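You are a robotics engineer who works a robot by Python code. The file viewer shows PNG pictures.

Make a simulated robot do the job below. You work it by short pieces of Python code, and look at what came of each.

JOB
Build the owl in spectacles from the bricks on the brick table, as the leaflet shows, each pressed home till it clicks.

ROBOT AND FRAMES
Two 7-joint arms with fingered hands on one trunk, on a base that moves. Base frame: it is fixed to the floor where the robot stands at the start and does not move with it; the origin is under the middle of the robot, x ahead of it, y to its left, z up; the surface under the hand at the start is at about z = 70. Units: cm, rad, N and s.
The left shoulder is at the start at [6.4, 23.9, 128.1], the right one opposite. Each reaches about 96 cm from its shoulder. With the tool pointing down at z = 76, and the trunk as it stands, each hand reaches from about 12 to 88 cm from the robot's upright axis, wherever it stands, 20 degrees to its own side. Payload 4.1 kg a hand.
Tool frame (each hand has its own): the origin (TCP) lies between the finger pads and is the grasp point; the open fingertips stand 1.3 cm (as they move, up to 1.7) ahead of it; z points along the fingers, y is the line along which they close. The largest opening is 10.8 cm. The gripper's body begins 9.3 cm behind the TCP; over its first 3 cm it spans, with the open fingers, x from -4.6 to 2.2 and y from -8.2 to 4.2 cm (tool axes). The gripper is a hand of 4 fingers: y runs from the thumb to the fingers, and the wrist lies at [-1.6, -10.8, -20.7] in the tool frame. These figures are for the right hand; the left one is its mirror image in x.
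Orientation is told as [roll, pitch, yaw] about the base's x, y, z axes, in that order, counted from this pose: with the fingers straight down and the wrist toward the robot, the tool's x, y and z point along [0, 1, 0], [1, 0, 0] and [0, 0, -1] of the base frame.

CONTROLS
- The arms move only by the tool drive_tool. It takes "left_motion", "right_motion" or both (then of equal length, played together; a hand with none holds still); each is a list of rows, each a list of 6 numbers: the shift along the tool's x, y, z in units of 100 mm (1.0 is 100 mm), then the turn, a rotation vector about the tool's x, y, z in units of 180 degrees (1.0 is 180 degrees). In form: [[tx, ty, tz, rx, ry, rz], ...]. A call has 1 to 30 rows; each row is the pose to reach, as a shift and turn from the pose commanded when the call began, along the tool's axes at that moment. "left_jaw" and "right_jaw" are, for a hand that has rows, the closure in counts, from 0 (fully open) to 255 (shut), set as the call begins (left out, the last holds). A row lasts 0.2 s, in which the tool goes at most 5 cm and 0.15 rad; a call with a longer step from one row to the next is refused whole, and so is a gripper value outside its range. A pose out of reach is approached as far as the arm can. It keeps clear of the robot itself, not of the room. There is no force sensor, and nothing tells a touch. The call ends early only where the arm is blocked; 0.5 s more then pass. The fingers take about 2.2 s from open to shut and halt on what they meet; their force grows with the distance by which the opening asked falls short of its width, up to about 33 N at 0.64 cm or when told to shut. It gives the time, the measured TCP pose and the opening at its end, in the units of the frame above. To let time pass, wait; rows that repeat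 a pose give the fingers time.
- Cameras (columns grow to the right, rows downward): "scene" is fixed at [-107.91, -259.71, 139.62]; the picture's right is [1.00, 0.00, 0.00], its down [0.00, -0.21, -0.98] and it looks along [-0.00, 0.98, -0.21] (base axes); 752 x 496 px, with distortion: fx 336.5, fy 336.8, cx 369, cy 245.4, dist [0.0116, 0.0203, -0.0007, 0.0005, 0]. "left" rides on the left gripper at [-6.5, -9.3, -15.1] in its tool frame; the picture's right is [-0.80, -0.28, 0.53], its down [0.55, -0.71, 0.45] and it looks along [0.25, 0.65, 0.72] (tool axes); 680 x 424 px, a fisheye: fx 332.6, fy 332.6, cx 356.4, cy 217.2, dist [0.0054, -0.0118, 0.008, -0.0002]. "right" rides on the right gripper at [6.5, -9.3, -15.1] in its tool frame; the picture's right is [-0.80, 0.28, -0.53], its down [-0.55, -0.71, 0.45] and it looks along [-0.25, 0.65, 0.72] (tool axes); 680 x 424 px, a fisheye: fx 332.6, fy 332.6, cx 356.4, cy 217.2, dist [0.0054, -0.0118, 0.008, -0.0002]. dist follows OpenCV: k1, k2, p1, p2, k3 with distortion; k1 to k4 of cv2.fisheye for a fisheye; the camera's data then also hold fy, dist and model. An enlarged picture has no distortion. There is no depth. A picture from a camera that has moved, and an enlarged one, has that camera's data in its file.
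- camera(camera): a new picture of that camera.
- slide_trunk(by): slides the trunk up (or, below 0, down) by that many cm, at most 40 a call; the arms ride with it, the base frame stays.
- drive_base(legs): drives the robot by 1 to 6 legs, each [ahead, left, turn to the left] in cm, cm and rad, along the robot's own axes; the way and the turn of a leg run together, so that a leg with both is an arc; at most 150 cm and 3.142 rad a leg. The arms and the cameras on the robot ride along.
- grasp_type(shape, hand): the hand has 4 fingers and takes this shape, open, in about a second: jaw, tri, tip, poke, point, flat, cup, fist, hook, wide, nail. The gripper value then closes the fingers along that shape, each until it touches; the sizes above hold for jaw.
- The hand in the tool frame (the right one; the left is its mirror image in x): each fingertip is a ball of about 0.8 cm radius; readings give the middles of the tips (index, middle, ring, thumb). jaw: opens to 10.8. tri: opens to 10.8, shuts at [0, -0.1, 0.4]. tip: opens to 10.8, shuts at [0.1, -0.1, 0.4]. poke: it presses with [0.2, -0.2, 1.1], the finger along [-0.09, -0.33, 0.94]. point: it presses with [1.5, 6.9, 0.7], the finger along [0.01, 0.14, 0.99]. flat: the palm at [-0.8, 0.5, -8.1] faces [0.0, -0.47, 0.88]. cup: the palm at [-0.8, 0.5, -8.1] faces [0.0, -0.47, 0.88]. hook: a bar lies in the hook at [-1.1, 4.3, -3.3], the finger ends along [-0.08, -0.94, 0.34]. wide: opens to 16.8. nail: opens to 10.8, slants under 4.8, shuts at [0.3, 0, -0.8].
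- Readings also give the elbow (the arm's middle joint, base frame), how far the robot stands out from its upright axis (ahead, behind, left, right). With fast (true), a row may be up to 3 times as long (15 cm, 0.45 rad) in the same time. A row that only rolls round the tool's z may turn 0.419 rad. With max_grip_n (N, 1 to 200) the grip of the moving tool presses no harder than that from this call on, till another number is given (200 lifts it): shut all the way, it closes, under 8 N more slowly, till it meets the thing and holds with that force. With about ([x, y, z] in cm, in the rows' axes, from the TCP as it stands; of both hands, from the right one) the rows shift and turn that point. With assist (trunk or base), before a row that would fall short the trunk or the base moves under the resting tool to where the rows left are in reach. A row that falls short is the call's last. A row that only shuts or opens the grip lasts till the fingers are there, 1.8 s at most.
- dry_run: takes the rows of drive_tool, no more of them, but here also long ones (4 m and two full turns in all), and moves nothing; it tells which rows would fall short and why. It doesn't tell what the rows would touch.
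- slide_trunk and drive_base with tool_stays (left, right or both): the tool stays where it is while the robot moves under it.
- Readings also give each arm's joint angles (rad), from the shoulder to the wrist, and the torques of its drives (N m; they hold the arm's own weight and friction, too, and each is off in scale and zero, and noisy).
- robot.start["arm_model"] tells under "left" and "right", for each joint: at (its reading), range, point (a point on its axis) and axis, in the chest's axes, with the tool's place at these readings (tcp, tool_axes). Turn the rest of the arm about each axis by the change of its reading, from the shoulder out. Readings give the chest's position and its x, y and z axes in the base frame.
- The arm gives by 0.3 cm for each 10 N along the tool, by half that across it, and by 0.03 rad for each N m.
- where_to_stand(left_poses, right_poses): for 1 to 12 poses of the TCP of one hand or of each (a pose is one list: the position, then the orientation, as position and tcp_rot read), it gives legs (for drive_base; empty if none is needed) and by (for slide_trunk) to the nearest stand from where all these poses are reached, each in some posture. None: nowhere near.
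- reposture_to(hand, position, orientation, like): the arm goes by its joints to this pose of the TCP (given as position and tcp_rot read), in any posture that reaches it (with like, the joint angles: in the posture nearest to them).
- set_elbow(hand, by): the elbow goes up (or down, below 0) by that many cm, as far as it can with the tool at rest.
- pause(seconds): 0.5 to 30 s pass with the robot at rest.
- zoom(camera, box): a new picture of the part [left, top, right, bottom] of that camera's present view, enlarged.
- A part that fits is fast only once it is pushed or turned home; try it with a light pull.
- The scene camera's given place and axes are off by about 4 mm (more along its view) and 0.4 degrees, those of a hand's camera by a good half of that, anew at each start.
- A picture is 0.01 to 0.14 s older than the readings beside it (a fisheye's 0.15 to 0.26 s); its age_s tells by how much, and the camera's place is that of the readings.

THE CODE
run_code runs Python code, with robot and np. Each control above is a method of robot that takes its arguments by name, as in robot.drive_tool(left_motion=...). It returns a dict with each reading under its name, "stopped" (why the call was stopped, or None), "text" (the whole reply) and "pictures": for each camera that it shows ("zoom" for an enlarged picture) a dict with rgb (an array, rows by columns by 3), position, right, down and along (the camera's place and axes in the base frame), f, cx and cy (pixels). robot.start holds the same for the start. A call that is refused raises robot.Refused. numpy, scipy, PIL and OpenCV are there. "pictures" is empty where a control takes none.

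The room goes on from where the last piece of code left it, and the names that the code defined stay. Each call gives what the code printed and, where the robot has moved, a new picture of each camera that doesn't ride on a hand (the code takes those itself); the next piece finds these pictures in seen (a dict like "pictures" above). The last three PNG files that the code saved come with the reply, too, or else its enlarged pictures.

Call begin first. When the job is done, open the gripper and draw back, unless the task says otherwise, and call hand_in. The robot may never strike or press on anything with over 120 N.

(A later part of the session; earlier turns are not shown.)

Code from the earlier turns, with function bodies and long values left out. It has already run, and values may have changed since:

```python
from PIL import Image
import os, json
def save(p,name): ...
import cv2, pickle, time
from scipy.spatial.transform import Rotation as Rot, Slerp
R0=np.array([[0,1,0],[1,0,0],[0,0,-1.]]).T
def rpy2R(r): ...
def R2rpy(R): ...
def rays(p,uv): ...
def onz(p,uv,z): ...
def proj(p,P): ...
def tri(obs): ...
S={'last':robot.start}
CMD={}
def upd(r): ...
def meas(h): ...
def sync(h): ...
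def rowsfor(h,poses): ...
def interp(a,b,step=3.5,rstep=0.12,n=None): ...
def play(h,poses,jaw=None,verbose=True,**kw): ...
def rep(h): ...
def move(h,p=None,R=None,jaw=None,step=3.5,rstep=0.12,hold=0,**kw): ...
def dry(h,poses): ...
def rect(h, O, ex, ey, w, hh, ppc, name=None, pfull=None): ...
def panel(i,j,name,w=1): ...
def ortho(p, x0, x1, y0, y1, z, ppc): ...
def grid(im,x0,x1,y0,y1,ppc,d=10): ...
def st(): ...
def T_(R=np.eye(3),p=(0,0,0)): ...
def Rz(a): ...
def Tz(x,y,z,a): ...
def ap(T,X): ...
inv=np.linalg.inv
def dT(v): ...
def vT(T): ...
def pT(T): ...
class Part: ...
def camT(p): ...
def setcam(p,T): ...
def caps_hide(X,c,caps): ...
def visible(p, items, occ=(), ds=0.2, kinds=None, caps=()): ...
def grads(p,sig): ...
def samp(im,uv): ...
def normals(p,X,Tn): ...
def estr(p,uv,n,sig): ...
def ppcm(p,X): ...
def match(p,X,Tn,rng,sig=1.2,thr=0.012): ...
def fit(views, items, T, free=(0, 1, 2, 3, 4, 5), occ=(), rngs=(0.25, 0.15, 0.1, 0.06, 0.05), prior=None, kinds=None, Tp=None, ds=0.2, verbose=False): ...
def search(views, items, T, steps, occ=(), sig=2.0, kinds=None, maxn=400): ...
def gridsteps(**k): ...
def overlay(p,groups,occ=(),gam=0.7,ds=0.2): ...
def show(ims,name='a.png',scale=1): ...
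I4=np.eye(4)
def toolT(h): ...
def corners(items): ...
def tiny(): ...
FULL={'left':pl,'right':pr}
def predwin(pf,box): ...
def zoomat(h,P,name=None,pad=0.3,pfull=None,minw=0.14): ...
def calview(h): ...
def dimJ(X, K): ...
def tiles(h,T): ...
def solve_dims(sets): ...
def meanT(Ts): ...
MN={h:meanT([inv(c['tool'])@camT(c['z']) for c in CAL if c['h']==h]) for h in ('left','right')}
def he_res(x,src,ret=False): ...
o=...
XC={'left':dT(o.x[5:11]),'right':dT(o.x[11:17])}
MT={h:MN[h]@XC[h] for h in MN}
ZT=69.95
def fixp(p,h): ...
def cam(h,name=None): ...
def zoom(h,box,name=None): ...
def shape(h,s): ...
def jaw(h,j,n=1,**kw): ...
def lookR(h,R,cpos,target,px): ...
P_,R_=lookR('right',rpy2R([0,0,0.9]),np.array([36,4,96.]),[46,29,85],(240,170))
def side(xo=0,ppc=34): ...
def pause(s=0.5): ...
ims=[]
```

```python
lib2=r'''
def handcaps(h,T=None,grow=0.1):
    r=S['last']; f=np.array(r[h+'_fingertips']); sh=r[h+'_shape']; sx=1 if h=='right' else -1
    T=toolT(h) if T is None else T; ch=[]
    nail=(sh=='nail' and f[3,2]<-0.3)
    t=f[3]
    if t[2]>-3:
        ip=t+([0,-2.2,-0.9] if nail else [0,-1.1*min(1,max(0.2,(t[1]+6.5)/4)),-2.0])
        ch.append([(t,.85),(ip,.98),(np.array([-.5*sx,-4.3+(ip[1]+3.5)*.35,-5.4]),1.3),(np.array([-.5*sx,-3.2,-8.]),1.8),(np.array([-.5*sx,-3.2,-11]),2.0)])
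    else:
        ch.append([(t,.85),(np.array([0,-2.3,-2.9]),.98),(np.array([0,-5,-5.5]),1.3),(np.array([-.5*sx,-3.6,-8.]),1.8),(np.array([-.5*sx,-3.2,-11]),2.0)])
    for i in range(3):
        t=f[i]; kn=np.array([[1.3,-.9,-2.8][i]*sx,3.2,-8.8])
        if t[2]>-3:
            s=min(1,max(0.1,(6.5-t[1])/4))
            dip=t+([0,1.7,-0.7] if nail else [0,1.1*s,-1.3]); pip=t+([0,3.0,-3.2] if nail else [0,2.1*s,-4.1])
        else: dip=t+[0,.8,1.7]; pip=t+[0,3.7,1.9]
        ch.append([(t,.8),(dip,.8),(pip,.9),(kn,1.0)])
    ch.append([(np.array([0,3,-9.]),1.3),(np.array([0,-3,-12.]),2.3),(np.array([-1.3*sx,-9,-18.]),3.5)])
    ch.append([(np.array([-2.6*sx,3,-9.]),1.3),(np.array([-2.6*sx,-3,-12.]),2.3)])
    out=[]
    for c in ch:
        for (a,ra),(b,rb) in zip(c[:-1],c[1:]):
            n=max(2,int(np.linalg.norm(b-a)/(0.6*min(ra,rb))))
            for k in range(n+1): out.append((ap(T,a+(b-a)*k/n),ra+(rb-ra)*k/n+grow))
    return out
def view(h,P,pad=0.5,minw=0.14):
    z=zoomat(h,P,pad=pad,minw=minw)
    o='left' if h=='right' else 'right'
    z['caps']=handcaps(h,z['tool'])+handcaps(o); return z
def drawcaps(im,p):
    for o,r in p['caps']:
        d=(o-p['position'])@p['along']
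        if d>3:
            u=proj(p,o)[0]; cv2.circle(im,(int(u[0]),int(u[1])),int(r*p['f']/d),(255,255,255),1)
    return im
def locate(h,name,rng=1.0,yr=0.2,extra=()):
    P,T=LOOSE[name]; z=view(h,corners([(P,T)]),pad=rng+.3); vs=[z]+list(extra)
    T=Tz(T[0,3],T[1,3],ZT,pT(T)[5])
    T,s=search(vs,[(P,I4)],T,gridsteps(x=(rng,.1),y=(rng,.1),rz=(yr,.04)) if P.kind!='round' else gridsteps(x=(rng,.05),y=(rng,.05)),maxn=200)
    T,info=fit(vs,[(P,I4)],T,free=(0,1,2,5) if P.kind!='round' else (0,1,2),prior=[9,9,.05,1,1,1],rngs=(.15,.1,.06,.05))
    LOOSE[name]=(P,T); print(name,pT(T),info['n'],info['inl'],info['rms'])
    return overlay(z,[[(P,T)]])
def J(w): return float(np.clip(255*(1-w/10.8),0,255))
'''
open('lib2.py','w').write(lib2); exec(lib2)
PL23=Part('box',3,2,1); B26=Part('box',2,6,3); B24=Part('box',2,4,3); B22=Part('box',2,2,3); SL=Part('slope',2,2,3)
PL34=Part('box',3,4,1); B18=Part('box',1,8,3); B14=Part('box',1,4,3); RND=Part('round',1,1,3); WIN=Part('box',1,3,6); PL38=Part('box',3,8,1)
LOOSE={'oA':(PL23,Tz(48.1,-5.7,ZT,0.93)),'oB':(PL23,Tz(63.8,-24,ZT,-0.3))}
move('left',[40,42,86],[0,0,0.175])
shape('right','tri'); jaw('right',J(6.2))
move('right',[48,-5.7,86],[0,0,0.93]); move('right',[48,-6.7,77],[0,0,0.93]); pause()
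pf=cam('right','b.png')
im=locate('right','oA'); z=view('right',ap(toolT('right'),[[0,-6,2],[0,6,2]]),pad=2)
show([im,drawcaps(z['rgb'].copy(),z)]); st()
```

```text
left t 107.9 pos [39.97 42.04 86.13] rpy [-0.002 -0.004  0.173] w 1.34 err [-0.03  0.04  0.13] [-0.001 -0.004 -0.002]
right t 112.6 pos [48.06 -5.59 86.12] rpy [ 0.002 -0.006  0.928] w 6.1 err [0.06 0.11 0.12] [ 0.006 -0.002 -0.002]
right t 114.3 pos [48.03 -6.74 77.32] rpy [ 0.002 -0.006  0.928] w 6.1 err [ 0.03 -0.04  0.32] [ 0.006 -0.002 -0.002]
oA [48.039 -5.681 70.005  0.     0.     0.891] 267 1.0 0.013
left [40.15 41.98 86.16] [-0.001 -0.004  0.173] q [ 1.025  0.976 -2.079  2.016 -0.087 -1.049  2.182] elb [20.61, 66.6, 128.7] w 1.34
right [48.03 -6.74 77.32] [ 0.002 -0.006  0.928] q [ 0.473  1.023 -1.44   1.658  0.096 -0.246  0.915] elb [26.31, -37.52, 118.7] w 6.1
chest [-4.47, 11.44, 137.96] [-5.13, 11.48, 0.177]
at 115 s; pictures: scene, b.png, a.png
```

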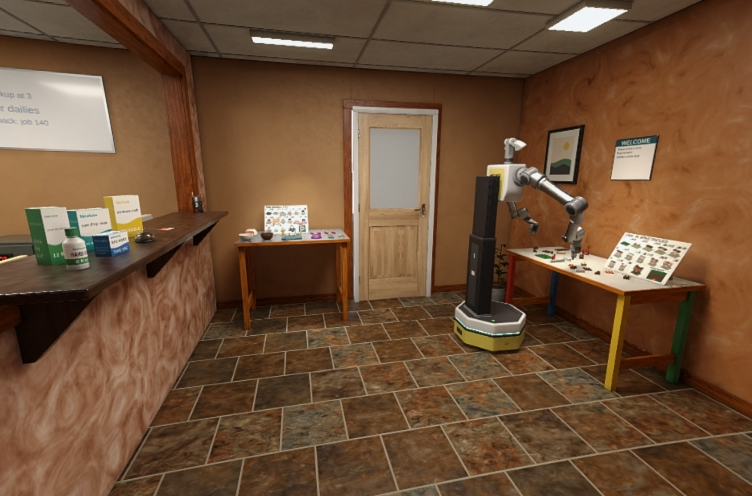

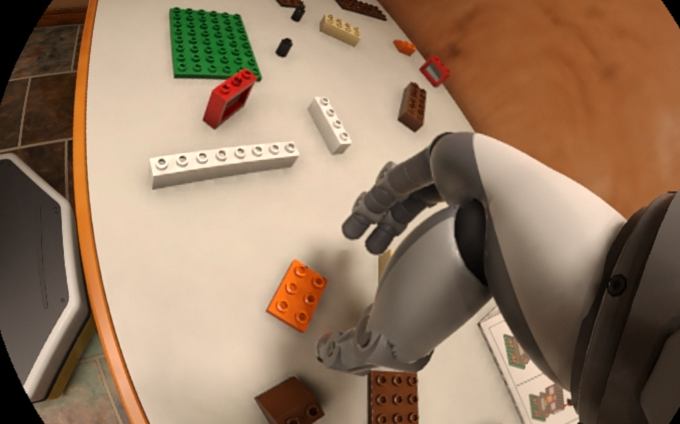

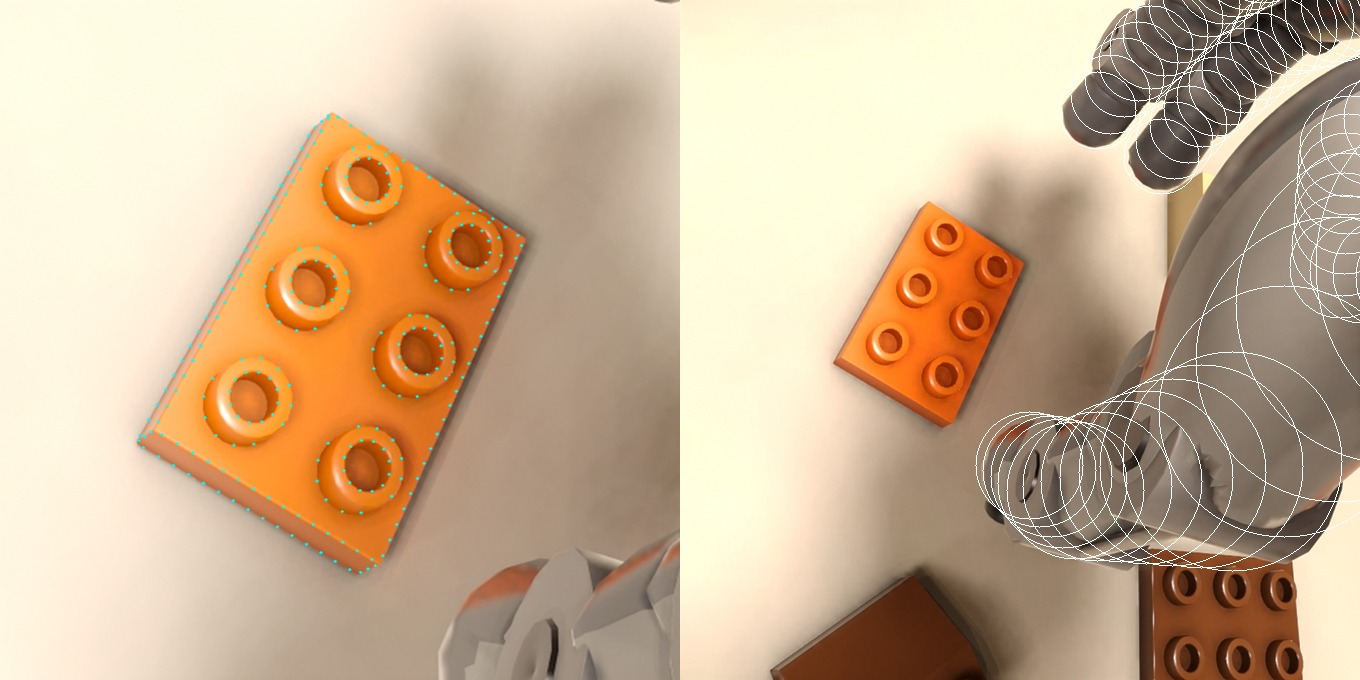

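```python
_hc=handcaps
def palmcaps(z,h):
    out=[]
    pf=setcam(FULL[h],camT(z))
    for (u,v),rp in (((445,272),66),((412,322),42),((470,240),40),((520,260),100)):
        if h=='left': u=712.8-u
        d=rays(pf,[(u,v)])[0]; out.append((z['position']+d*7,7*np.sin(rp/332.6)))
    return out
def view(h,P,pad=0.5,minw=0.14):
    z=zoomat(h,P,pad=pad,minw=minw)
    o='left' if h=='right' else 'right'
    z['caps']=handcaps(h,z['tool'])+handcaps(o)+palmcaps(z,h); S['v'+h]=z; return z
def cmdT(h): return T_(CMD[h][1],CMD[h][0])
def moveT(h,T,**k): return move(h,T[:3,3],T[:3,:3],**k)
def correct(h,Tnow,Tdes,**k):
    # shift the command by the difference between believed and wanted tool pose
    p,R=CMD[h]; return move(h,p+Tdes[:3,3]-Tnow[:3,3],Tdes[:3,:3]@Tnow[:3,:3].T@R,**k)
def G_(x=0,y=0,z=1.35,a=0,tilt=(0,0,0)):
    # tool pose in the part frame; a=0: closing line along the part's x
    return T_(Rz(a)@Rot.from_rotvec(tilt).as_matrix()@R0,(x,y,z))
def up(T,d): return T_(T[:3,:3],T[:3,3]+[0,0,d])
G=G_(z=1.35)
correct('right',S['last'] and cam('right')['tool'],up(LOOSE['oA'][1]@G,1.5),step=1.5); pause()
im=locate('right','oA',.3,.04); z=S['vright']; print(pT(inv(LOOSE['oA'][1])@z['tool']@T_(R0.T)))
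correct('right',z['tool'],LOOSE['oA'][1]@G,step=0.5); pause()
im=locate('right','oA',.3,.04); z=S['vright']; print(pT(inv(LOOSE['oA'][1])@z['tool']@T_(R0.T)))
z=view('right',ap(toolT('right'),[[0,-4.5,1],[0,4.5,1]]),pad=.5)
print(S['last']['right_fingertips'],S['last']['right_joint torques'])
show([im,z['rgb']])
```

```text
right t 116.0 pos [48.09 -5.67 72.72] rpy [0.004 0.005 0.896] w 6.1 err [ 0.048 -0.014  0.206] [0.004 0.004 0.004]
oA [48.025 -5.946 69.95   0.     0.     0.785] 249 0.02 0.0105
[0.202 0.108 2.836 0.001 0.004 0.111]
right t 117.6 pos [47.91 -5.99 71.06] rpy [ 0.001 -0.001  0.782] w 6.1 err [-0.065 -0.116  0.031] [0.004 0.001 0.002]
oA [48.446 -5.828 69.951  0.     0.     0.778] 259 0.08 0.015
[-0.42   0.246  1.203  0.001 -0.001  0.001]
[[0.84, 3.75, 0.32], [-0.87, 3.79, 0.39], [-2.71, -0.83, -6.01], [-0.37, -3.9, 0.31]] [14.62, 12.53, 6.71, 3.92, -0.68, 0.46, 0.01]
at 118 s; pictures: scene, a.png
```

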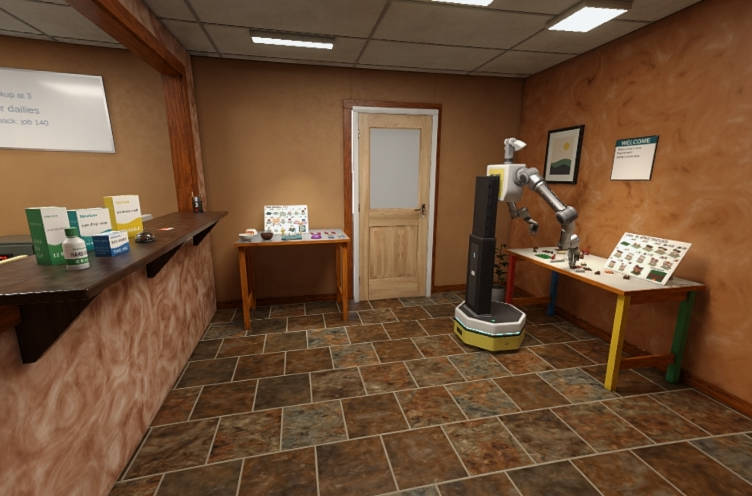

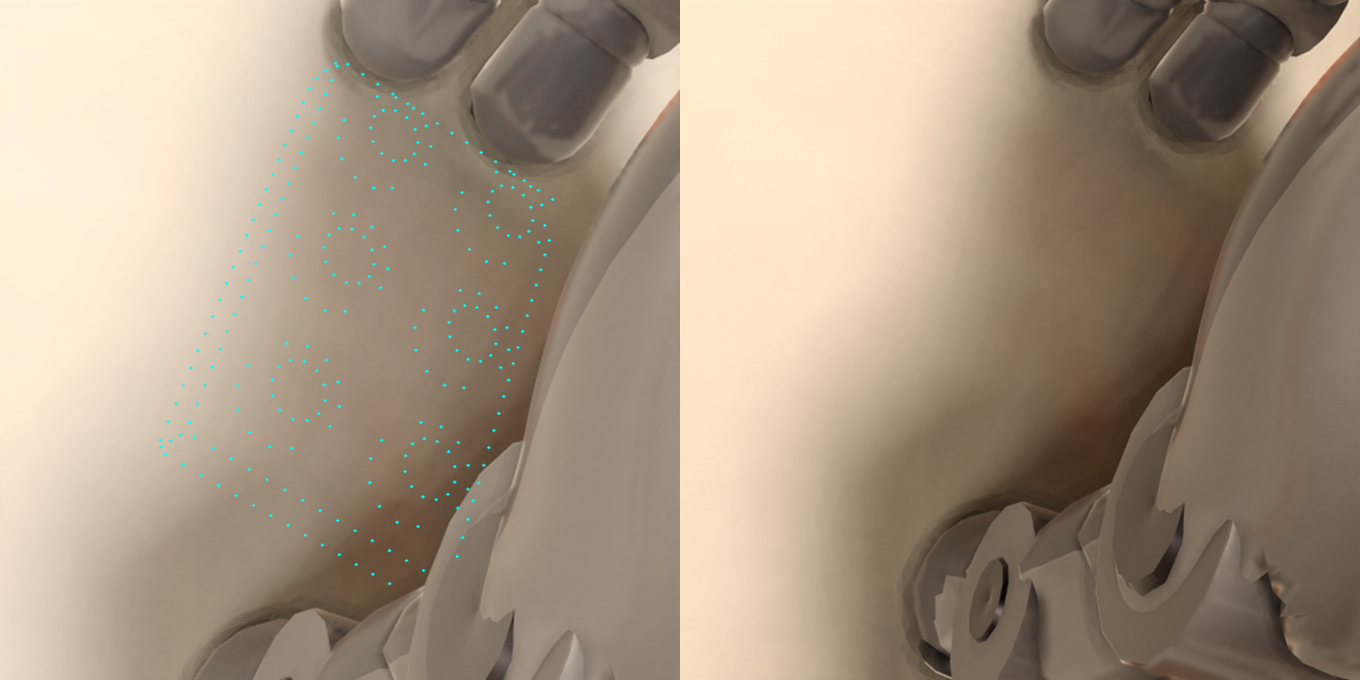

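```python
pf=cam('right','a.png'); print(pf['position'])
r=robot.zoom(camera='scene',box=[540,235,620,288]); save(r['pictures']['zoom'],'b.png')
cam('left','c.png');
```

```text
[36.639 -8.01  86.415]
at 118 s; pictures: a.png, b.png, c.png
```

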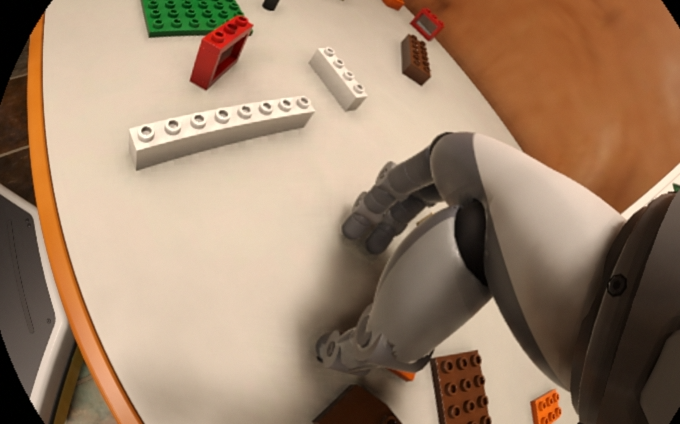

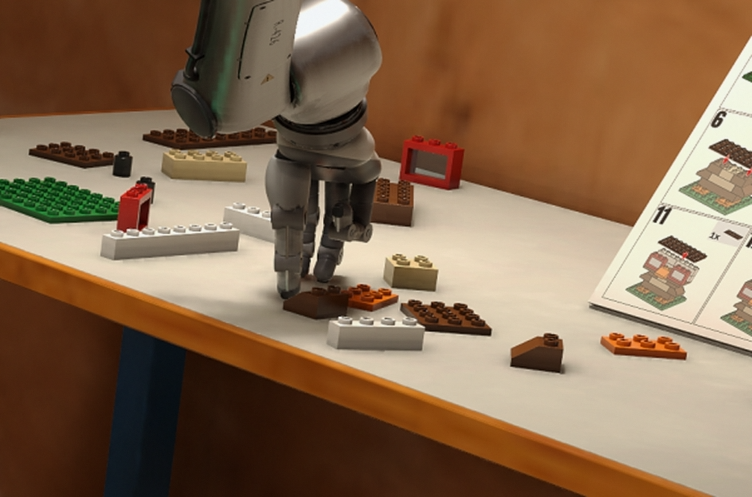

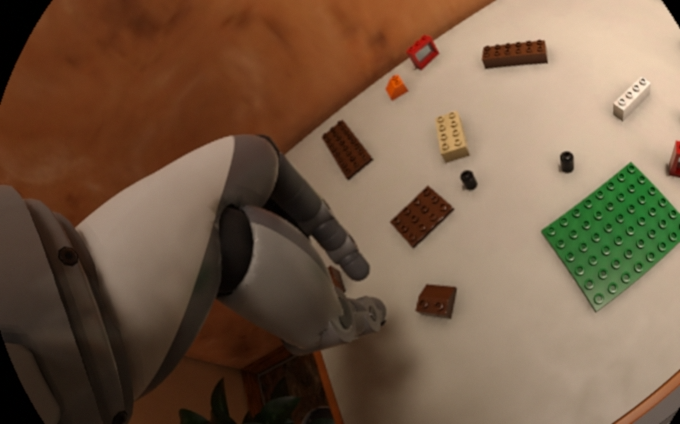

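```python
import glob
fs=sorted(glob.glob('*.png'),key=os.path.getmtime)[-22:]; print(fs)
fs=[f for f in fs if f[0].isdigit()][-16:-4]
ims=[cv2.resize(np.array(Image.open(f).convert('RGB')),(340,260)) for f in fs]; print(fs)
Image.fromarray(np.concatenate([np.concatenate(ims[i:i+4],1) for i in range(0,12,4)])).save('a.png')
```

```text
['left.png', 'z.png', 'z2.png', 'z3.png', 'right.png', 't.png', 'a.png', 'b.png', 'c.png']
[]
Traceback (most recent call last):
  File "code29", line 6, in <module>
    Image.fromarray(np.concatenate([np.concatenate(ims[i:i+4],1) for i in range(0,12,4)])).save('a.png')
                                    ~~~~~~~~~~~~~~^^^^^^^^^^^^^^
ValueError: need at least one array to concatenate
at 118 s; pictures: none, as the robot has not moved
```

```python
st(); print(S['last']['text'][-700:])
r=move('right',CMD['right'][0]+[0,0,7],step=1.0); pause(); st()
pf=cam('right','a.png')
im,_=ortho(pf,38,62,-22,4,70.6,25); grid(im,38,62,-22,4,25,d=2).save('b.png')
```

```text
left [40.15 41.99 86.16] [-0.002 -0.004  0.173] q [ 1.025  0.976 -2.079  2.016 -0.086 -1.047  2.182] elb [20.61, 66.6, 128.7] w 1.34
right [47.94 -6.02 71.05] [ 0.001 -0.001  0.78 ] q [ 0.323  0.852 -1.276  1.478  0.026 -0.29   0.934] elb [22.65, -34.57, 112.49] w 6.13
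chest [-4.59, 11.43, 137.98] [-5.13, 11.48, 0.177]
3.55, -0.95, -0.45, -0.02]
left_elbow: [20.61, 66.6, 128.7]
right_position: [47.94, -6.02, 71.05]
right_tcp_rot: [0.001, -0.001, 0.78]
right_width: 6.13
right_shape: tri
right_fingertips: [[0.84, 3.75, 0.32], [-0.87, 3.79, 0.39], [-2.71, -0.83, -6.01], [-0.37, -3.9, 0.31]]
right_joint angles: [0.323, 0.852, -1.276, 1.478, 0.026, -0.29, 0.934]
right_joint torques: [14.62, 12.53, 6.71, 3.92, -0.68, 0.46, 0.01]
right_elbow: [22.65, -34.57, 112.49]
trunk travel left (down, up): [-88.7, 5.3]
robot x, y, heading: [-5.13, 11.48, 0.177]
stands out: [56.3, 28.9, 58.1, 57.6]
chest position: [-4.59, 11.43, 137.98]
chest axes: [[0.9848, 0.1738, -0.0031], [-0.1738, 0.9848, 0.0002], [0.0031, 0.0004, 1.0]]
right t 120.0 pos [47.85 -5.89 78.28] rpy [0.001 0.004 0.777] w 6.22 err [-0.125 -0.016  0.251] [ 0.001  0.005 -0.003]
left [40.15 41.98 86.16] [-0.001 -0.004  0.173] q [ 1.025  0.976 -2.079  2.014 -0.087 -1.047  2.183] elb [20.61, 66.6, 128.7] w 1.34
right [47.86 -5.88 78.27] [0.    0.002 0.78 ] q [ 0.396  1.    -1.332  1.724  0.07  -0.408  0.99 ] elb [24.61, -37.64, 117.76] w 6.22
chest [-4.65, 11.44, 138.07] [-5.13, 11.48, 0.177]
at 120 s; pictures: scene, a.png, b.png
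```

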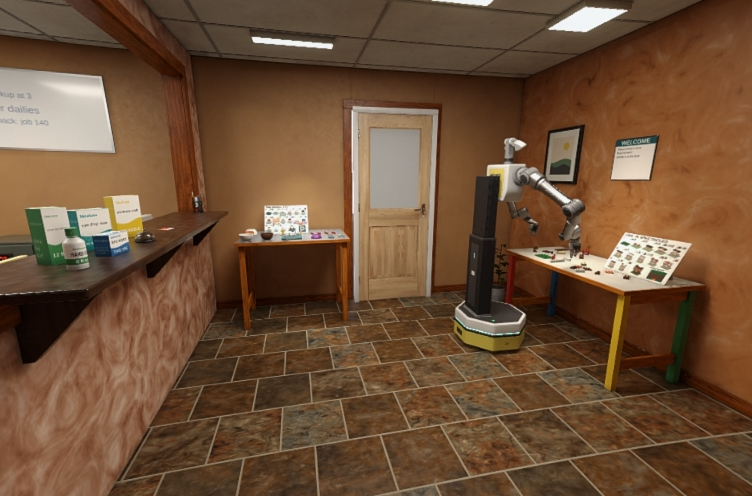

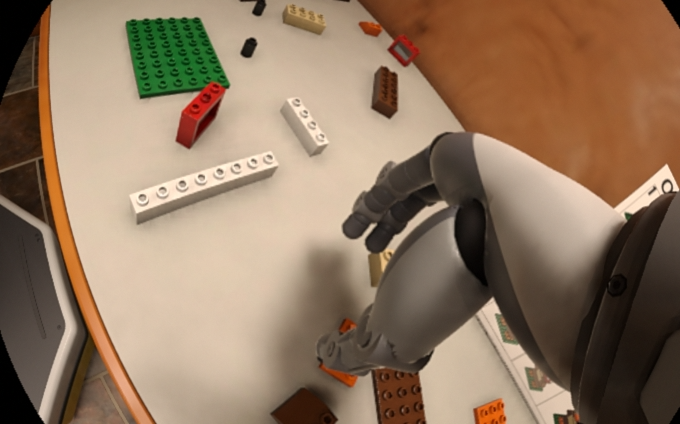

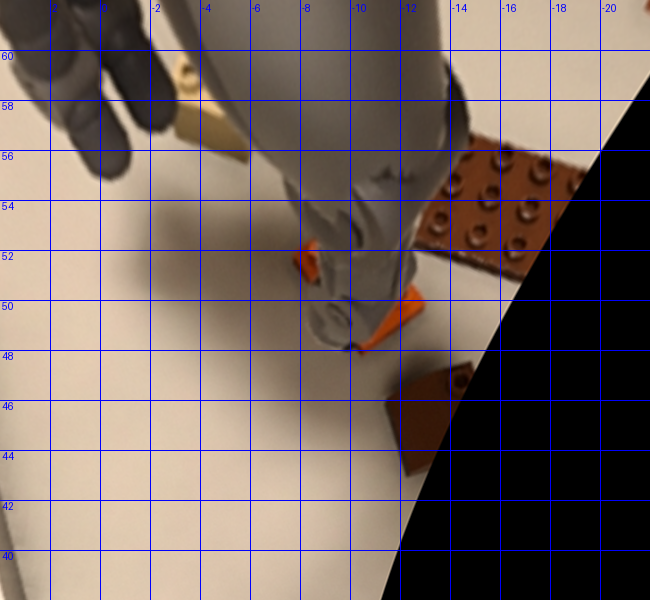

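```python
class Bad(Exception): pass
def ease(a,b,step=2.0,rstep=0.1):
    (p0,Ra),(p1,Rb)=a,b; rv=Rot.from_matrix(Ra.T@Rb).as_rotvec()
    n=max(2,int(np.ceil(1.5*max(np.linalg.norm(np.array(p1)-p0)/step,np.linalg.norm(rv)/rstep))))
    s=np.arange(1,n+1)/n; s=3*s**2-2*s**3
    return [(p0+(np.array(p1)-p0)*u, Ra@Rot.from_rotvec(rv*u).as_matrix()) for u in s]
def move(h,p=None,R=None,jaw=None,step=3.5,rstep=0.13,hold=0,verbose=False,**kw):
    if p is None: p=CMD[h][0]
    if R is None: R=CMD[h][1]
    R=np.array(R,float)
    if R.shape==(3,): R=rpy2R(R)
    ps=ease(CMD[h],(np.array(p,float),R),step,rstep)
    r=play(h,ps+[ps[-1]]*hold,jaw,verbose=verbose,**kw)
    if r['stopped']: raise Bad('stopped')
    e=np.linalg.norm(meas(h)[0]-CMD[h][0])
    if e>0.6: print('large error'); rep(h)
    return r
def locate(h,name,rng=1.0,yr=0.2,extra=(),mininl=0.6):
    P,T=LOOSE[name]; z=view(h,corners([(P,T)]),pad=rng+.3); vs=[z]+list(extra)
    T=Tz(T[0,3],T[1,3],ZT,pT(T)[5])
    T,s=search(vs,[(P,I4)],T,gridsteps(x=(rng,.1),y=(rng,.1),rz=(yr,.04)) if P.kind!='round' else gridsteps(x=(rng,.05),y=(rng,.05)),maxn=200)
    T,info=fit(vs,[(P,I4)],T,free=(0,1,2,5) if P.kind!='round' else (0,1,2),prior=[9,9,.05,1,1,1],rngs=(.15,.1,.06,.05))
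    print(name,pT(T),info['n'],info['inl'],info['rms']); im=overlay(z,[[(P,T)]])
    if info['inl']<mininl: show([im],'bad.png'); raise Bad('fit')
    LOOSE[name]=(P,T); return im
move('right',[51.5,-11.5,78],[0,0,0.6]); pause()
LOOSE['oA']=(PL23,Tz(50.3,-10.2,ZT,2.2))
pf=cam('right'); im,_=ortho(pf,42,58,-18,-2,70.6,35); grid(im,42,58,-18,-2,35,d=2).save('b.png'); st()
```

```text
left [40.16 41.98 86.16] [-0.001 -0.004  0.173] q [ 1.026  0.977 -2.079  2.016 -0.086 -1.049  2.182] elb [20.61, 66.6, 128.7] w 1.34
right [ 51.58 -11.61  78.14] [0.003 0.    0.598] q [ 0.356  1.035 -1.248  1.646  0.066 -0.384  1.101] elb [23.43, -38.91, 117.94] w 6.22
chest [-4.62, 11.33, 137.94] [-5.13, 11.48, 0.177]
at 122 s; pictures: scene, b.png
```

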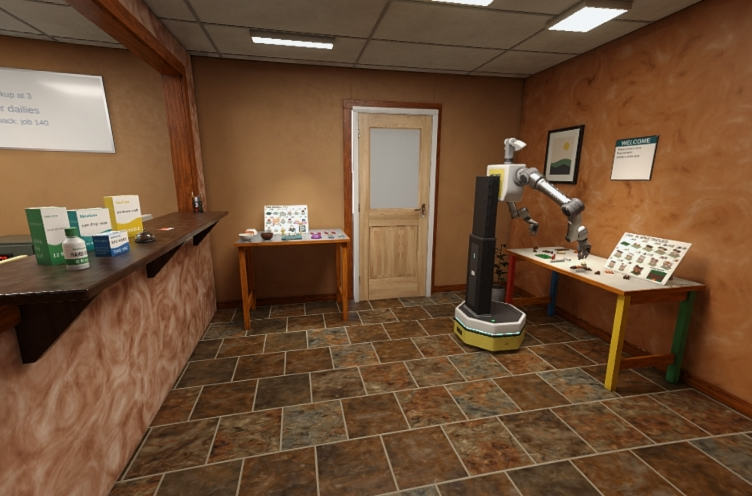

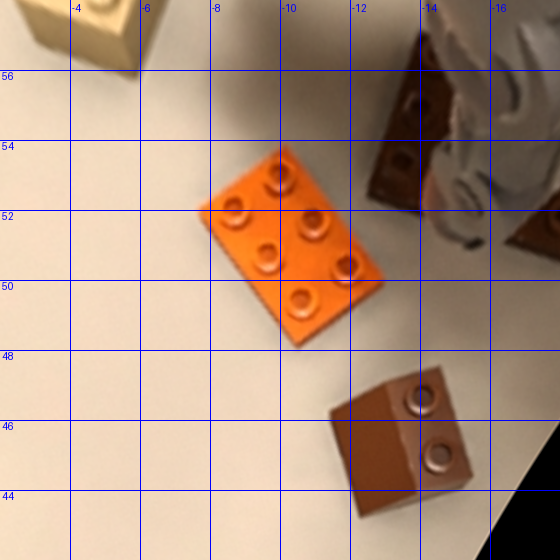

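```python
LOOSE['oA']=(PL23,Tz(51,-10.3,ZT,0.64))
jaw('right',J(5.6)); pause()
def rel(h,name): return pT(inv(LOOSE[name][1])@S['v'+h]['tool']@T_(R0.T))
def approach(h,name,G,hs=(3.0,1.0,0.0),rng=.6,yr=.12,step=1.5):
    im=locate(h,name,rng,yr)
    for d in hs:
        correct(h,S['v'+h]['tool'],up(LOOSE[name][1]@G,d),step=step if d>0 else 0.5); pause()
        im=locate(h,name,.3,.04); print('  rel',rel(h,name))
    return im
im=approach('right','oA',G_(z=1.35))
z=view('right',ap(toolT('right'),[[0,-4.5,1],[0,4.5,1]]),pad=.5)
print(S['last']['right_fingertips'],S['last']['right_joint torques'])
show([im,z['rgb']])
```

```text
oA [ 51.04  -10.392  69.983   0.      0.      0.635] 267 1.0 0.0081
oA [ 50.966 -10.427  69.98    0.      0.      0.635] 241 1.0 0.011
  rel [-0.044 -0.008  4.375 -0.005 -0.     0.007]
oA [ 50.977 -10.384  69.963   0.      0.      0.635] 243 0.98 0.0104
  rel [ 0.078  0.011  2.411  0.004 -0.003 -0.003]
oA [ 50.907 -10.39   69.988   0.      0.      0.635] 251 0.97 0.0124
  rel [-0.063 -0.012  1.422 -0.002  0.004 -0.004]
[[0.95, 3.61, 0.39], [-0.97, 3.5, 0.36], [-2.68, -0.85, -5.9], [-0.27, -3.62, 0.37]] [17.68, 13.26, 7.8, 3.84, -0.65, 0.46, -0.07]
at 129 s; pictures: scene, a.png
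```

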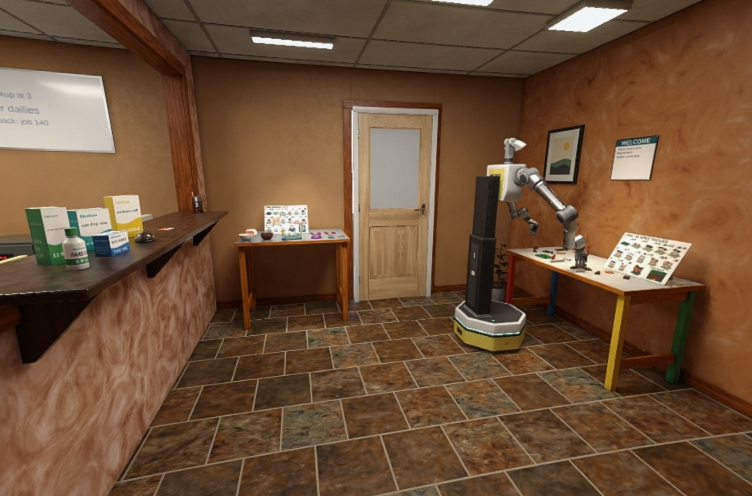

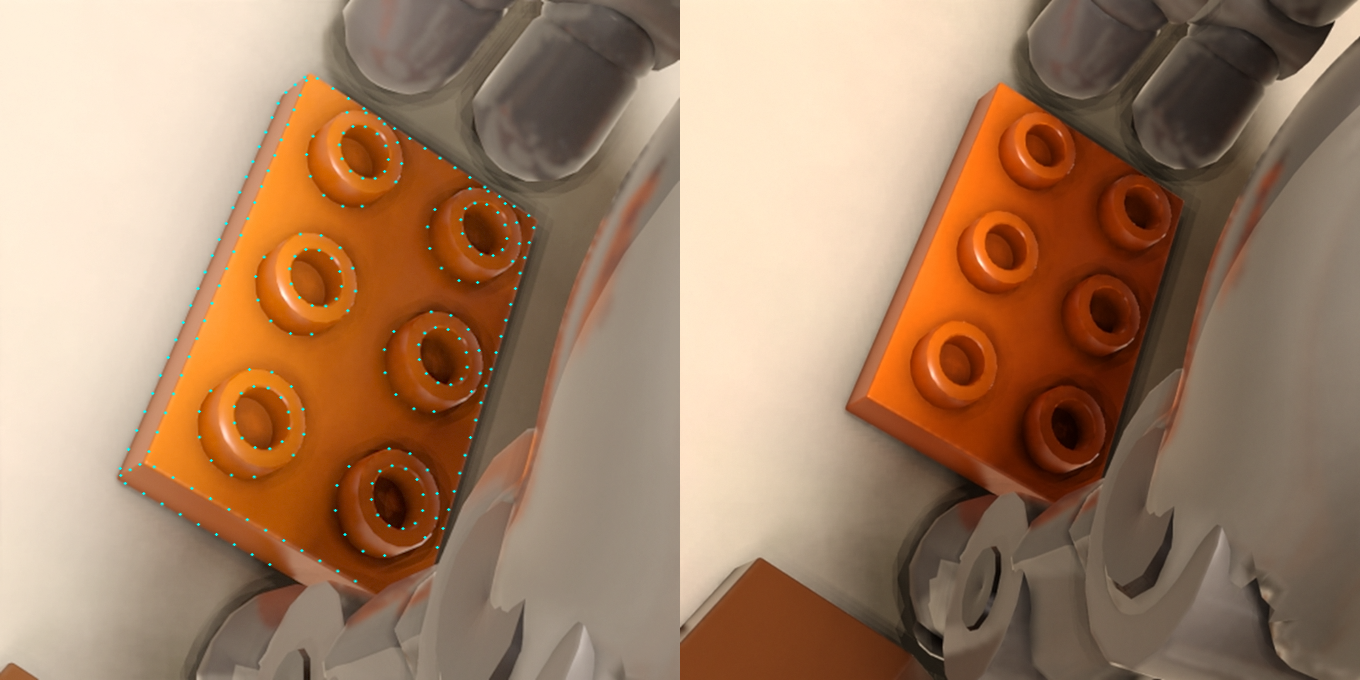

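```python
HELD={}
def inhand(h,P,Tg,prior=(.3,.3,.3,.15,.15,.15),srch=True,other=None):
    # Tg: guess of the part's pose in the tool frame
    z=view(h,corners([(P,toolT(h)@Tg)]),pad=.7); T=z['tool']@Tg
    if srch:
        T,s=search([z],[(P,I4)],T,gridsteps(x=(.4,.1),y=(.4,.1),rz=(.06,.06)),maxn=200)
        T,s=search([z],[(P,I4)],T,gridsteps(x=(.1,.05),y=(.1,.05),z=(.2,.2),rx=(.08,.08),ry=(.08,.08)),maxn=200)
    T,info=fit([z],[(P,I4)],T,prior=prior,Tp=z['tool']@Tg,rngs=(.15,.1,.06,.05,.05))
    L=inv(z['tool'])@T; print('inhand',pT(T_(R0)@L),info)
    return L,overlay(z,[[(P,T)]])
move('right',CMD['right'][0]+[0.05,0.03,-0.25],step=.3,verbose=True); pause()
im=locate('right','oA',.3,.04); print(rel('right','oA'),S['last']['right_joint torques'])
Tg=inv(S['vright']['tool'])@LOOSE['oA'][1]
print(jaw('right',255,max_grip_n=6)); pause(); print(S['last']['right_width'],S['last']['right_fingertips'])
L,im1=inhand('right',PL23,Tg)
move('right',CMD['right'][0]+[0,0,3],step=.8); pause(); print(S['last']['right_width'],S['last']['right_fingertips'])
L,im2=inhand('right',PL23,L)
show([im1,im2])
```

```text
right t 129.2 pos [ 51.08 -10.27  71.23] rpy [-0.002  0.     0.632] w 5.56 err [0.089 0.057 0.368] [ 0.003 -0.003 -0.001]
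oA [ 51.008 -10.34   69.979   0.      0.      0.636] 247 0.96 0.0115
[ 0.122  0.022  1.298 -0.003 -0.001 -0.003] [14.37, 12.12, 6.87, 3.48, -0.47, 0.28, -0.04]
(4.54, array([[ 0.97,  2.91,  0.41],
       [-0.93,  2.88,  0.4 ],
       [-2.68, -0.85, -5.9 ],
       [-0.29, -3.19,  0.26]]))
4.21 [[0.94, 2.82, 0.38], [-0.96, 2.74, 0.4], [-2.67, -0.61, -6.05], [-0.27, -3.1, 0.37]]
inhand [-0.363 -0.078 -1.288 -0.009  0.002 -0.   ] {'n': 214, 'inl': 0.96, 'rms': 0.0091, 'sd': array([0.056, 0.034, 0.084, 0.013, 0.013, 0.005])}
0.01 [[1.03, 0.36, 0.42], [-0.84, 0.51, 0.49], [-2.69, -0.77, -5.93], [0.08, -0.64, 0.42]]
inhand [-0.204  0.569 -1.357  0.009  0.029  0.034] {'n': 134, 'inl': 0.4, 'rms': 0.0137, 'sd': array([0.128, 0.068, 0.219, 0.039, 0.061, 0.022])}
at 133 s; pictures: scene, a.png
```

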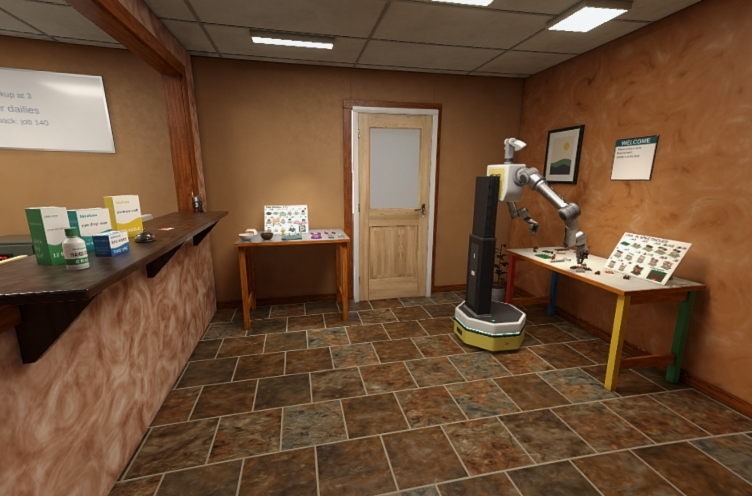

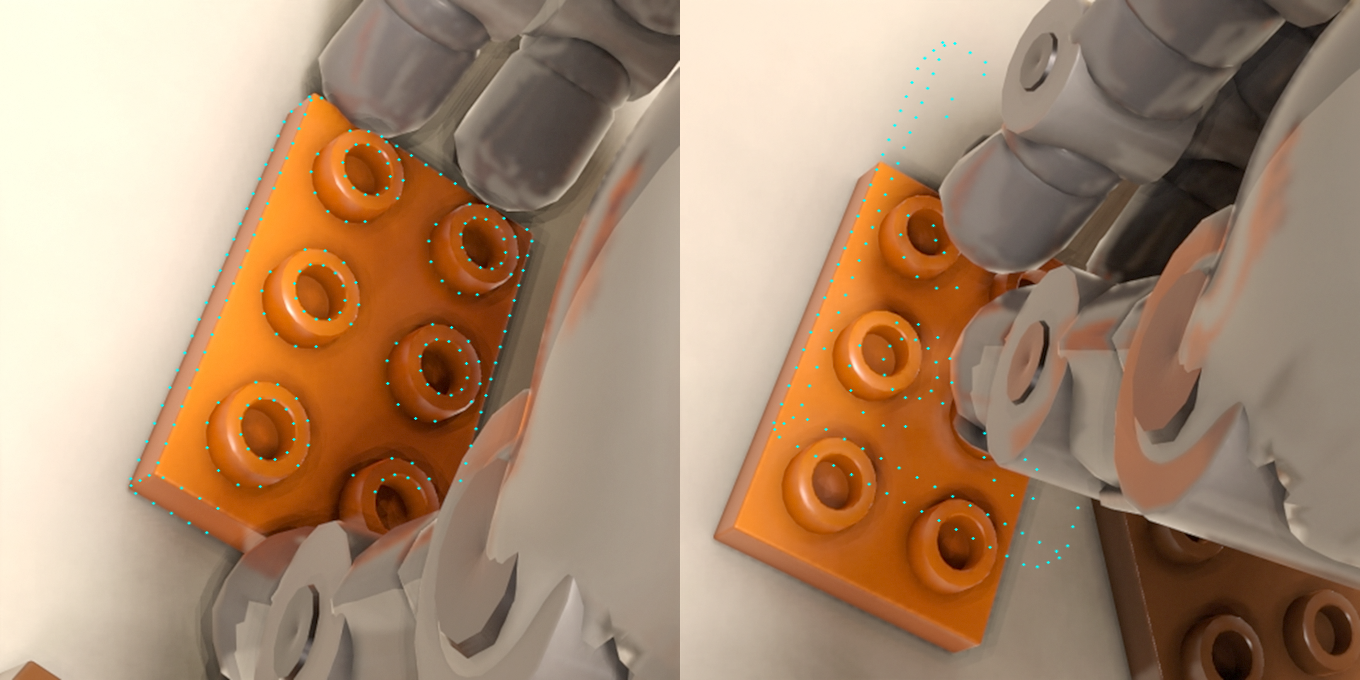

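```python
move('right',CMD['right'][0]+[0,0,1.5]); jaw('right',J(5.6)); pause()
im=approach('right','oA',G_(z=1.3),hs=(1.0,0))
print(jaw('right',J(4.3),max_grip_n=3))
move('right',[47.5,-4.5,CMD['right'][0][2]],[0,0,0.171],step=1.2,rstep=.08); print(jaw('right',J(5.8)))
move('right',CMD['right'][0]+[0,0,5],step=1.5); pause()
LOOSE['oA']=(PL23,Tz(47.4,-4.5,ZT,0.171)); im=locate('right','oA')
shape('right','nail'); 
for w in (6.2,5.8,5.5,5.2,4.8,4.4):
    jaw('right',J(w)); pause(); print(w,S['last']['right_width'],S['last']['right_fingertips'][0],S['last']['right_fingertips'][3])
jaw('right',J(5.5)); pause()
show([im])
```

```text
oA [ 50.8   -10.65   69.979   0.      0.      0.678] 242 0.99 0.0106
oA [ 50.813 -10.628  69.99    0.      0.      0.68 ] 247 0.98 0.0124
  rel [-0.045 -0.011  2.324 -0.004 -0.002  0.001]
oA [ 50.745 -10.675  69.96    0.      0.      0.681] 250 0.98 0.0101
  rel [ 0.025 -0.007  1.315  0.002  0.005  0.001]
(4.33, array([[ 1.03,  2.88,  0.34],
       [-0.88,  2.98,  0.43],
       [-2.72, -0.72, -6.38],
       [-0.22, -2.89,  0.26]]))
(5.98, array([[ 0.98,  3.52,  0.39],
       [-0.91,  3.98,  0.4 ],
       [-2.67, -0.82, -6.06],
       [-0.42, -3.69,  0.25]]))
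oA [47.424 -4.671 69.955  0.     0.     0.203] 256 0.99 0.0104
6.2 6.24 [-0.04, 3.77, -0.06] [-0.4, -3.83, -0.25]
5.8 5.73 [0.04, 3.69, -0.3] [-0.29, -3.7, -0.37]
5.5 5.43 [0.0, 3.42, -0.47] [-0.26, -3.53, -0.55]
5.2 5.24 [0.02, 3.42, -0.61] [-0.29, -3.46, -0.7]
4.8 4.81 [-0.04, 3.21, -0.79] [-0.12, -3.2, -0.89]
4.4 4.53 [0.03, 3.09, -0.76] [-0.12, -3.09, -0.93]
at 157 s; pictures: scene, a.png
```

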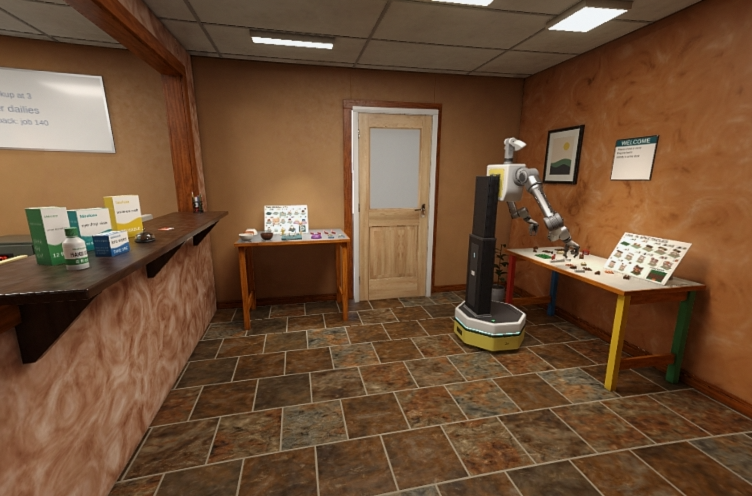

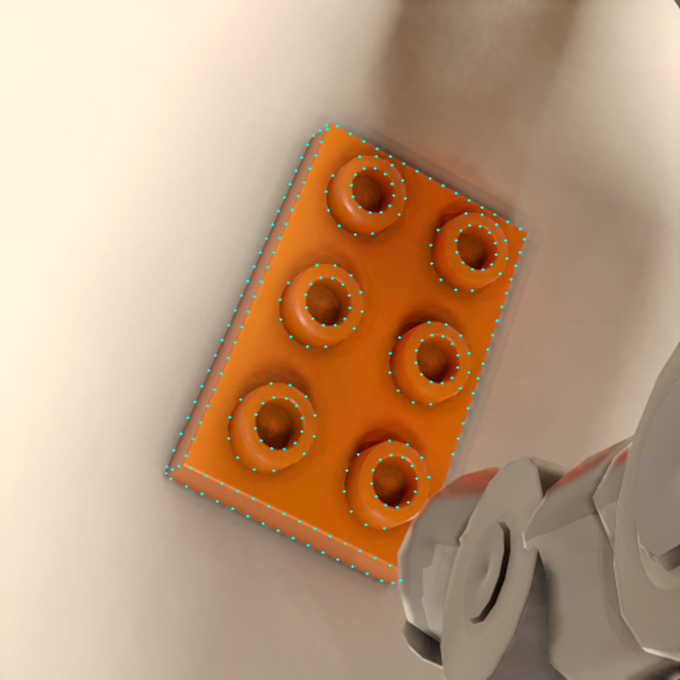

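```python
im=approach('right','oA',G_(z=0.35),hs=(2.0,0.7,0))
print(S['last']['right_fingertips'],S['last']['right_joint torques'])
move('right',CMD['right'][0]+[0,0,-0.45],step=.3,jaw=J(5.0),max_grip_n=5,verbose=True); pause()
im=locate('right','oA',.3,.04); print(rel('right','oA'),S['last']['right_fingertips'],S['last']['right_joint torques'])
Tg=inv(S['vright']['tool'])@LOOSE['oA'][1]
print(jaw('right',255,max_grip_n=5)); pause(); print(S['last']['right_width'],S['last']['right_fingertips'])
L,im1=inhand('right',PL23,Tg)
move('right',CMD['right'][0]+[0,0,2],step=.6); pause(); print(S['last']['right_width'],S['last']['right_fingertips'])
L,im2=inhand('right',PL23,L)
show([im1,im2]); zoom('scene',[555,250,600,280],'b.png');
```

```text
oA [47.417 -4.678 69.97   0.     0.     0.202] 261 0.99 0.0103
oA [47.42  -4.692 69.954  0.     0.     0.201] 243 0.97 0.0111
  rel [ 0.015 -0.054  2.297  0.003 -0.003  0.001]
oA [47.479 -4.683 69.956  0.     0.     0.202] 249 0.93 0.0117
  rel [ 0.055  0.06   1.131 -0.005  0.     0.001]
oA [47.437 -4.643 69.979  0.     0.     0.2  ] 246 0.89 0.012
  rel [ 0.018  0.035  0.51   0.001 -0.002  0.001]
[[-0.01, 3.46, -0.43], [-0.91, -0.48, -5.13], [-2.74, -0.83, -5.97], [-0.3, -3.57, -0.62]] [11.14, 8.34, 3.61, 4.93, -0.62, 0.22, -0.02]
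right t 162.6 pos [47.42 -4.78 70.25] rpy [0.001 0.001 0.201] w 5.13 err [ 0.06 -0.08  0.66] [ 0.002 -0.002 -0.001]
large error
right t 162.6 pos [47.42 -4.78 70.25] rpy [0.001 0.001 0.201] w 5.13 err [ 0.06 -0.08  0.66] [ 0.002 -0.002 -0.001]
oA [47.357 -4.679 69.955  0.     0.     0.203] 218 0.88 0.0116
[ 0.131 -0.049  0.112  0.001 -0.001 -0.002] [[0.07, 2.84, -0.83], [-0.95, -0.29, -5.97], [-2.73, -0.63, -6.81], [-0.04, -3.06, -0.87]] [11.25, 7.46, 4.27, 3.93, -0.68, 0.11, -0.06]
(4.28, array([[ 0.07,  2.84, -0.83],
       [-0.85, -0.4 , -6.1 ],
       [-2.76, -0.51, -6.86],
       [-0.04, -3.06, -0.87]]))
4.28 [[0.08, 2.75, -0.79], [-0.86, -0.44, -6.13], [-2.7, -0.5, -6.93], [-0.06, -2.9, -0.91]]
inhand [-0.14   0.085 -0.001 -0.008  0.005  0.003] {'n': 212, 'inl': 0.85, 'rms': 0.0107, 'sd': array([0.065, 0.036, 0.091, 0.015, 0.014, 0.006])}
3.97 [[0.09, 2.7, -0.76], [-0.9, -0.35, -6.22], [-2.7, -0.5, -6.93], [-0.04, -2.74, -0.92]]
inhand [-0.189  0.034 -0.31  -0.181  0.035  0.004] {'n': 217, 'inl': 0.87, 'rms': 0.0111, 'sd': array([0.062, 0.019, 0.088, 0.014, 0.014, 0.005])}
at 166 s; pictures: scene, a.png, b.png
```

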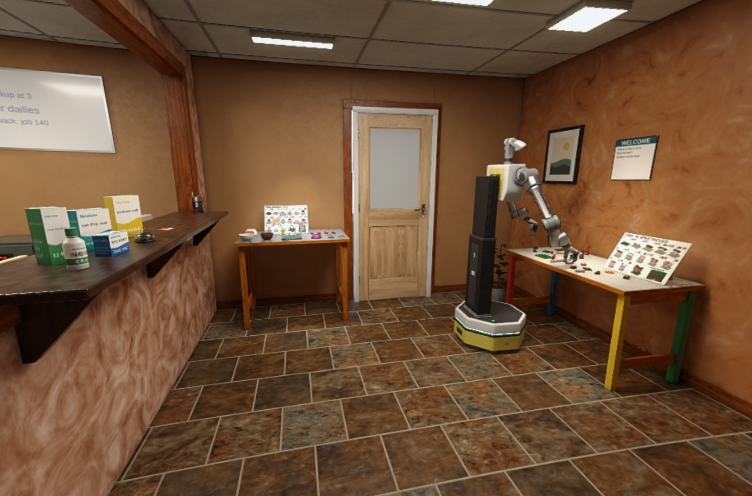

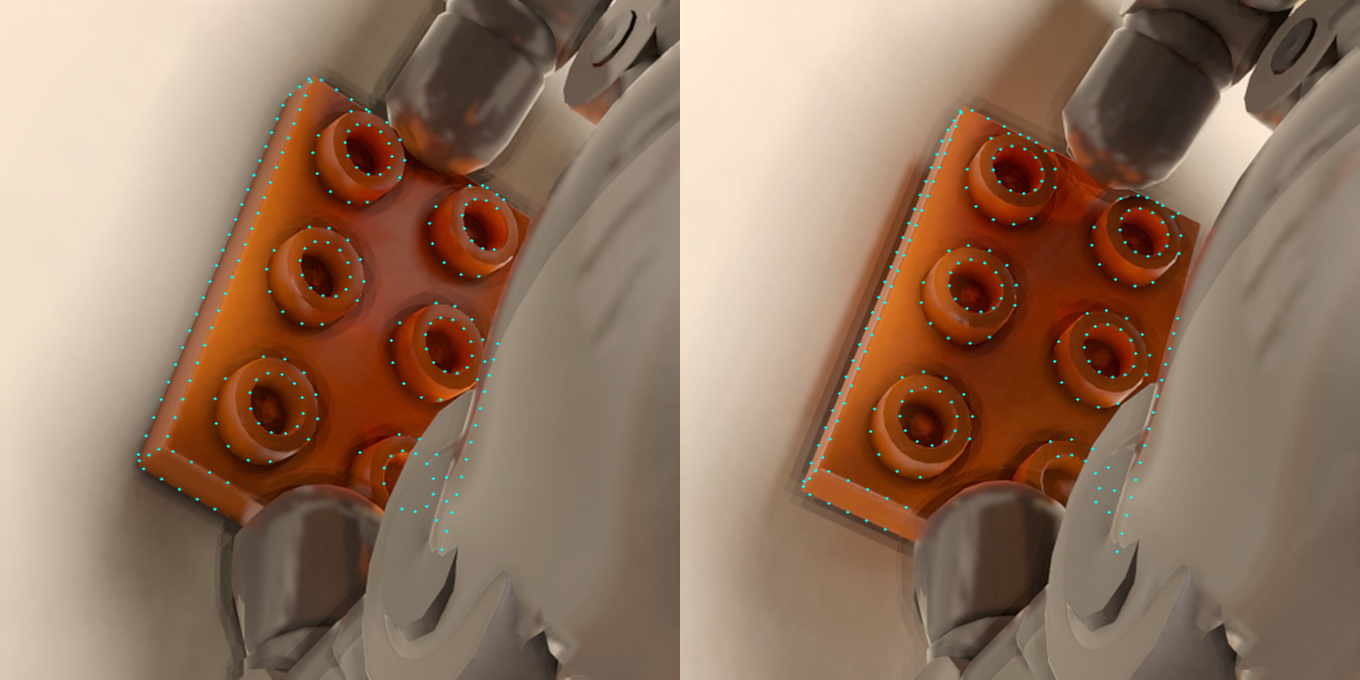

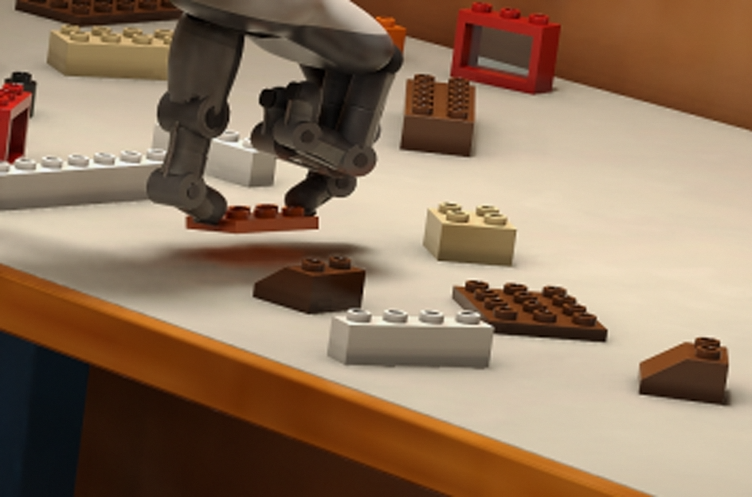

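```python
for i in range(2):
    pause(2); print(S['last']['right_width'],S['last']['right_fingertips'])
    L,im2=inhand('right',PL23,L)
show([im2])
```

```text
3.97 [[0.09, 2.7, -0.76], [-0.9, -0.35, -6.22], [-2.7, -0.5, -6.93], [-0.04, -2.74, -0.92]]
inhand [-0.157  0.017 -0.366 -0.179  0.026  0.006] {'n': 217, 'inl': 0.88, 'rms': 0.0111, 'sd': array([0.059, 0.019, 0.086, 0.015, 0.014, 0.005])}
3.97 [[0.09, 2.7, -0.76], [-0.9, -0.35, -6.22], [-2.7, -0.5, -6.93], [-0.04, -2.74, -0.92]]
inhand [-0.147  0.01  -0.382 -0.181  0.026  0.006] {'n': 217, 'inl': 0.9, 'rms': 0.011, 'sd': array([0.059, 0.019, 0.085, 0.014, 0.013, 0.005])}
at 170 s; pictures: scene, a.png
```

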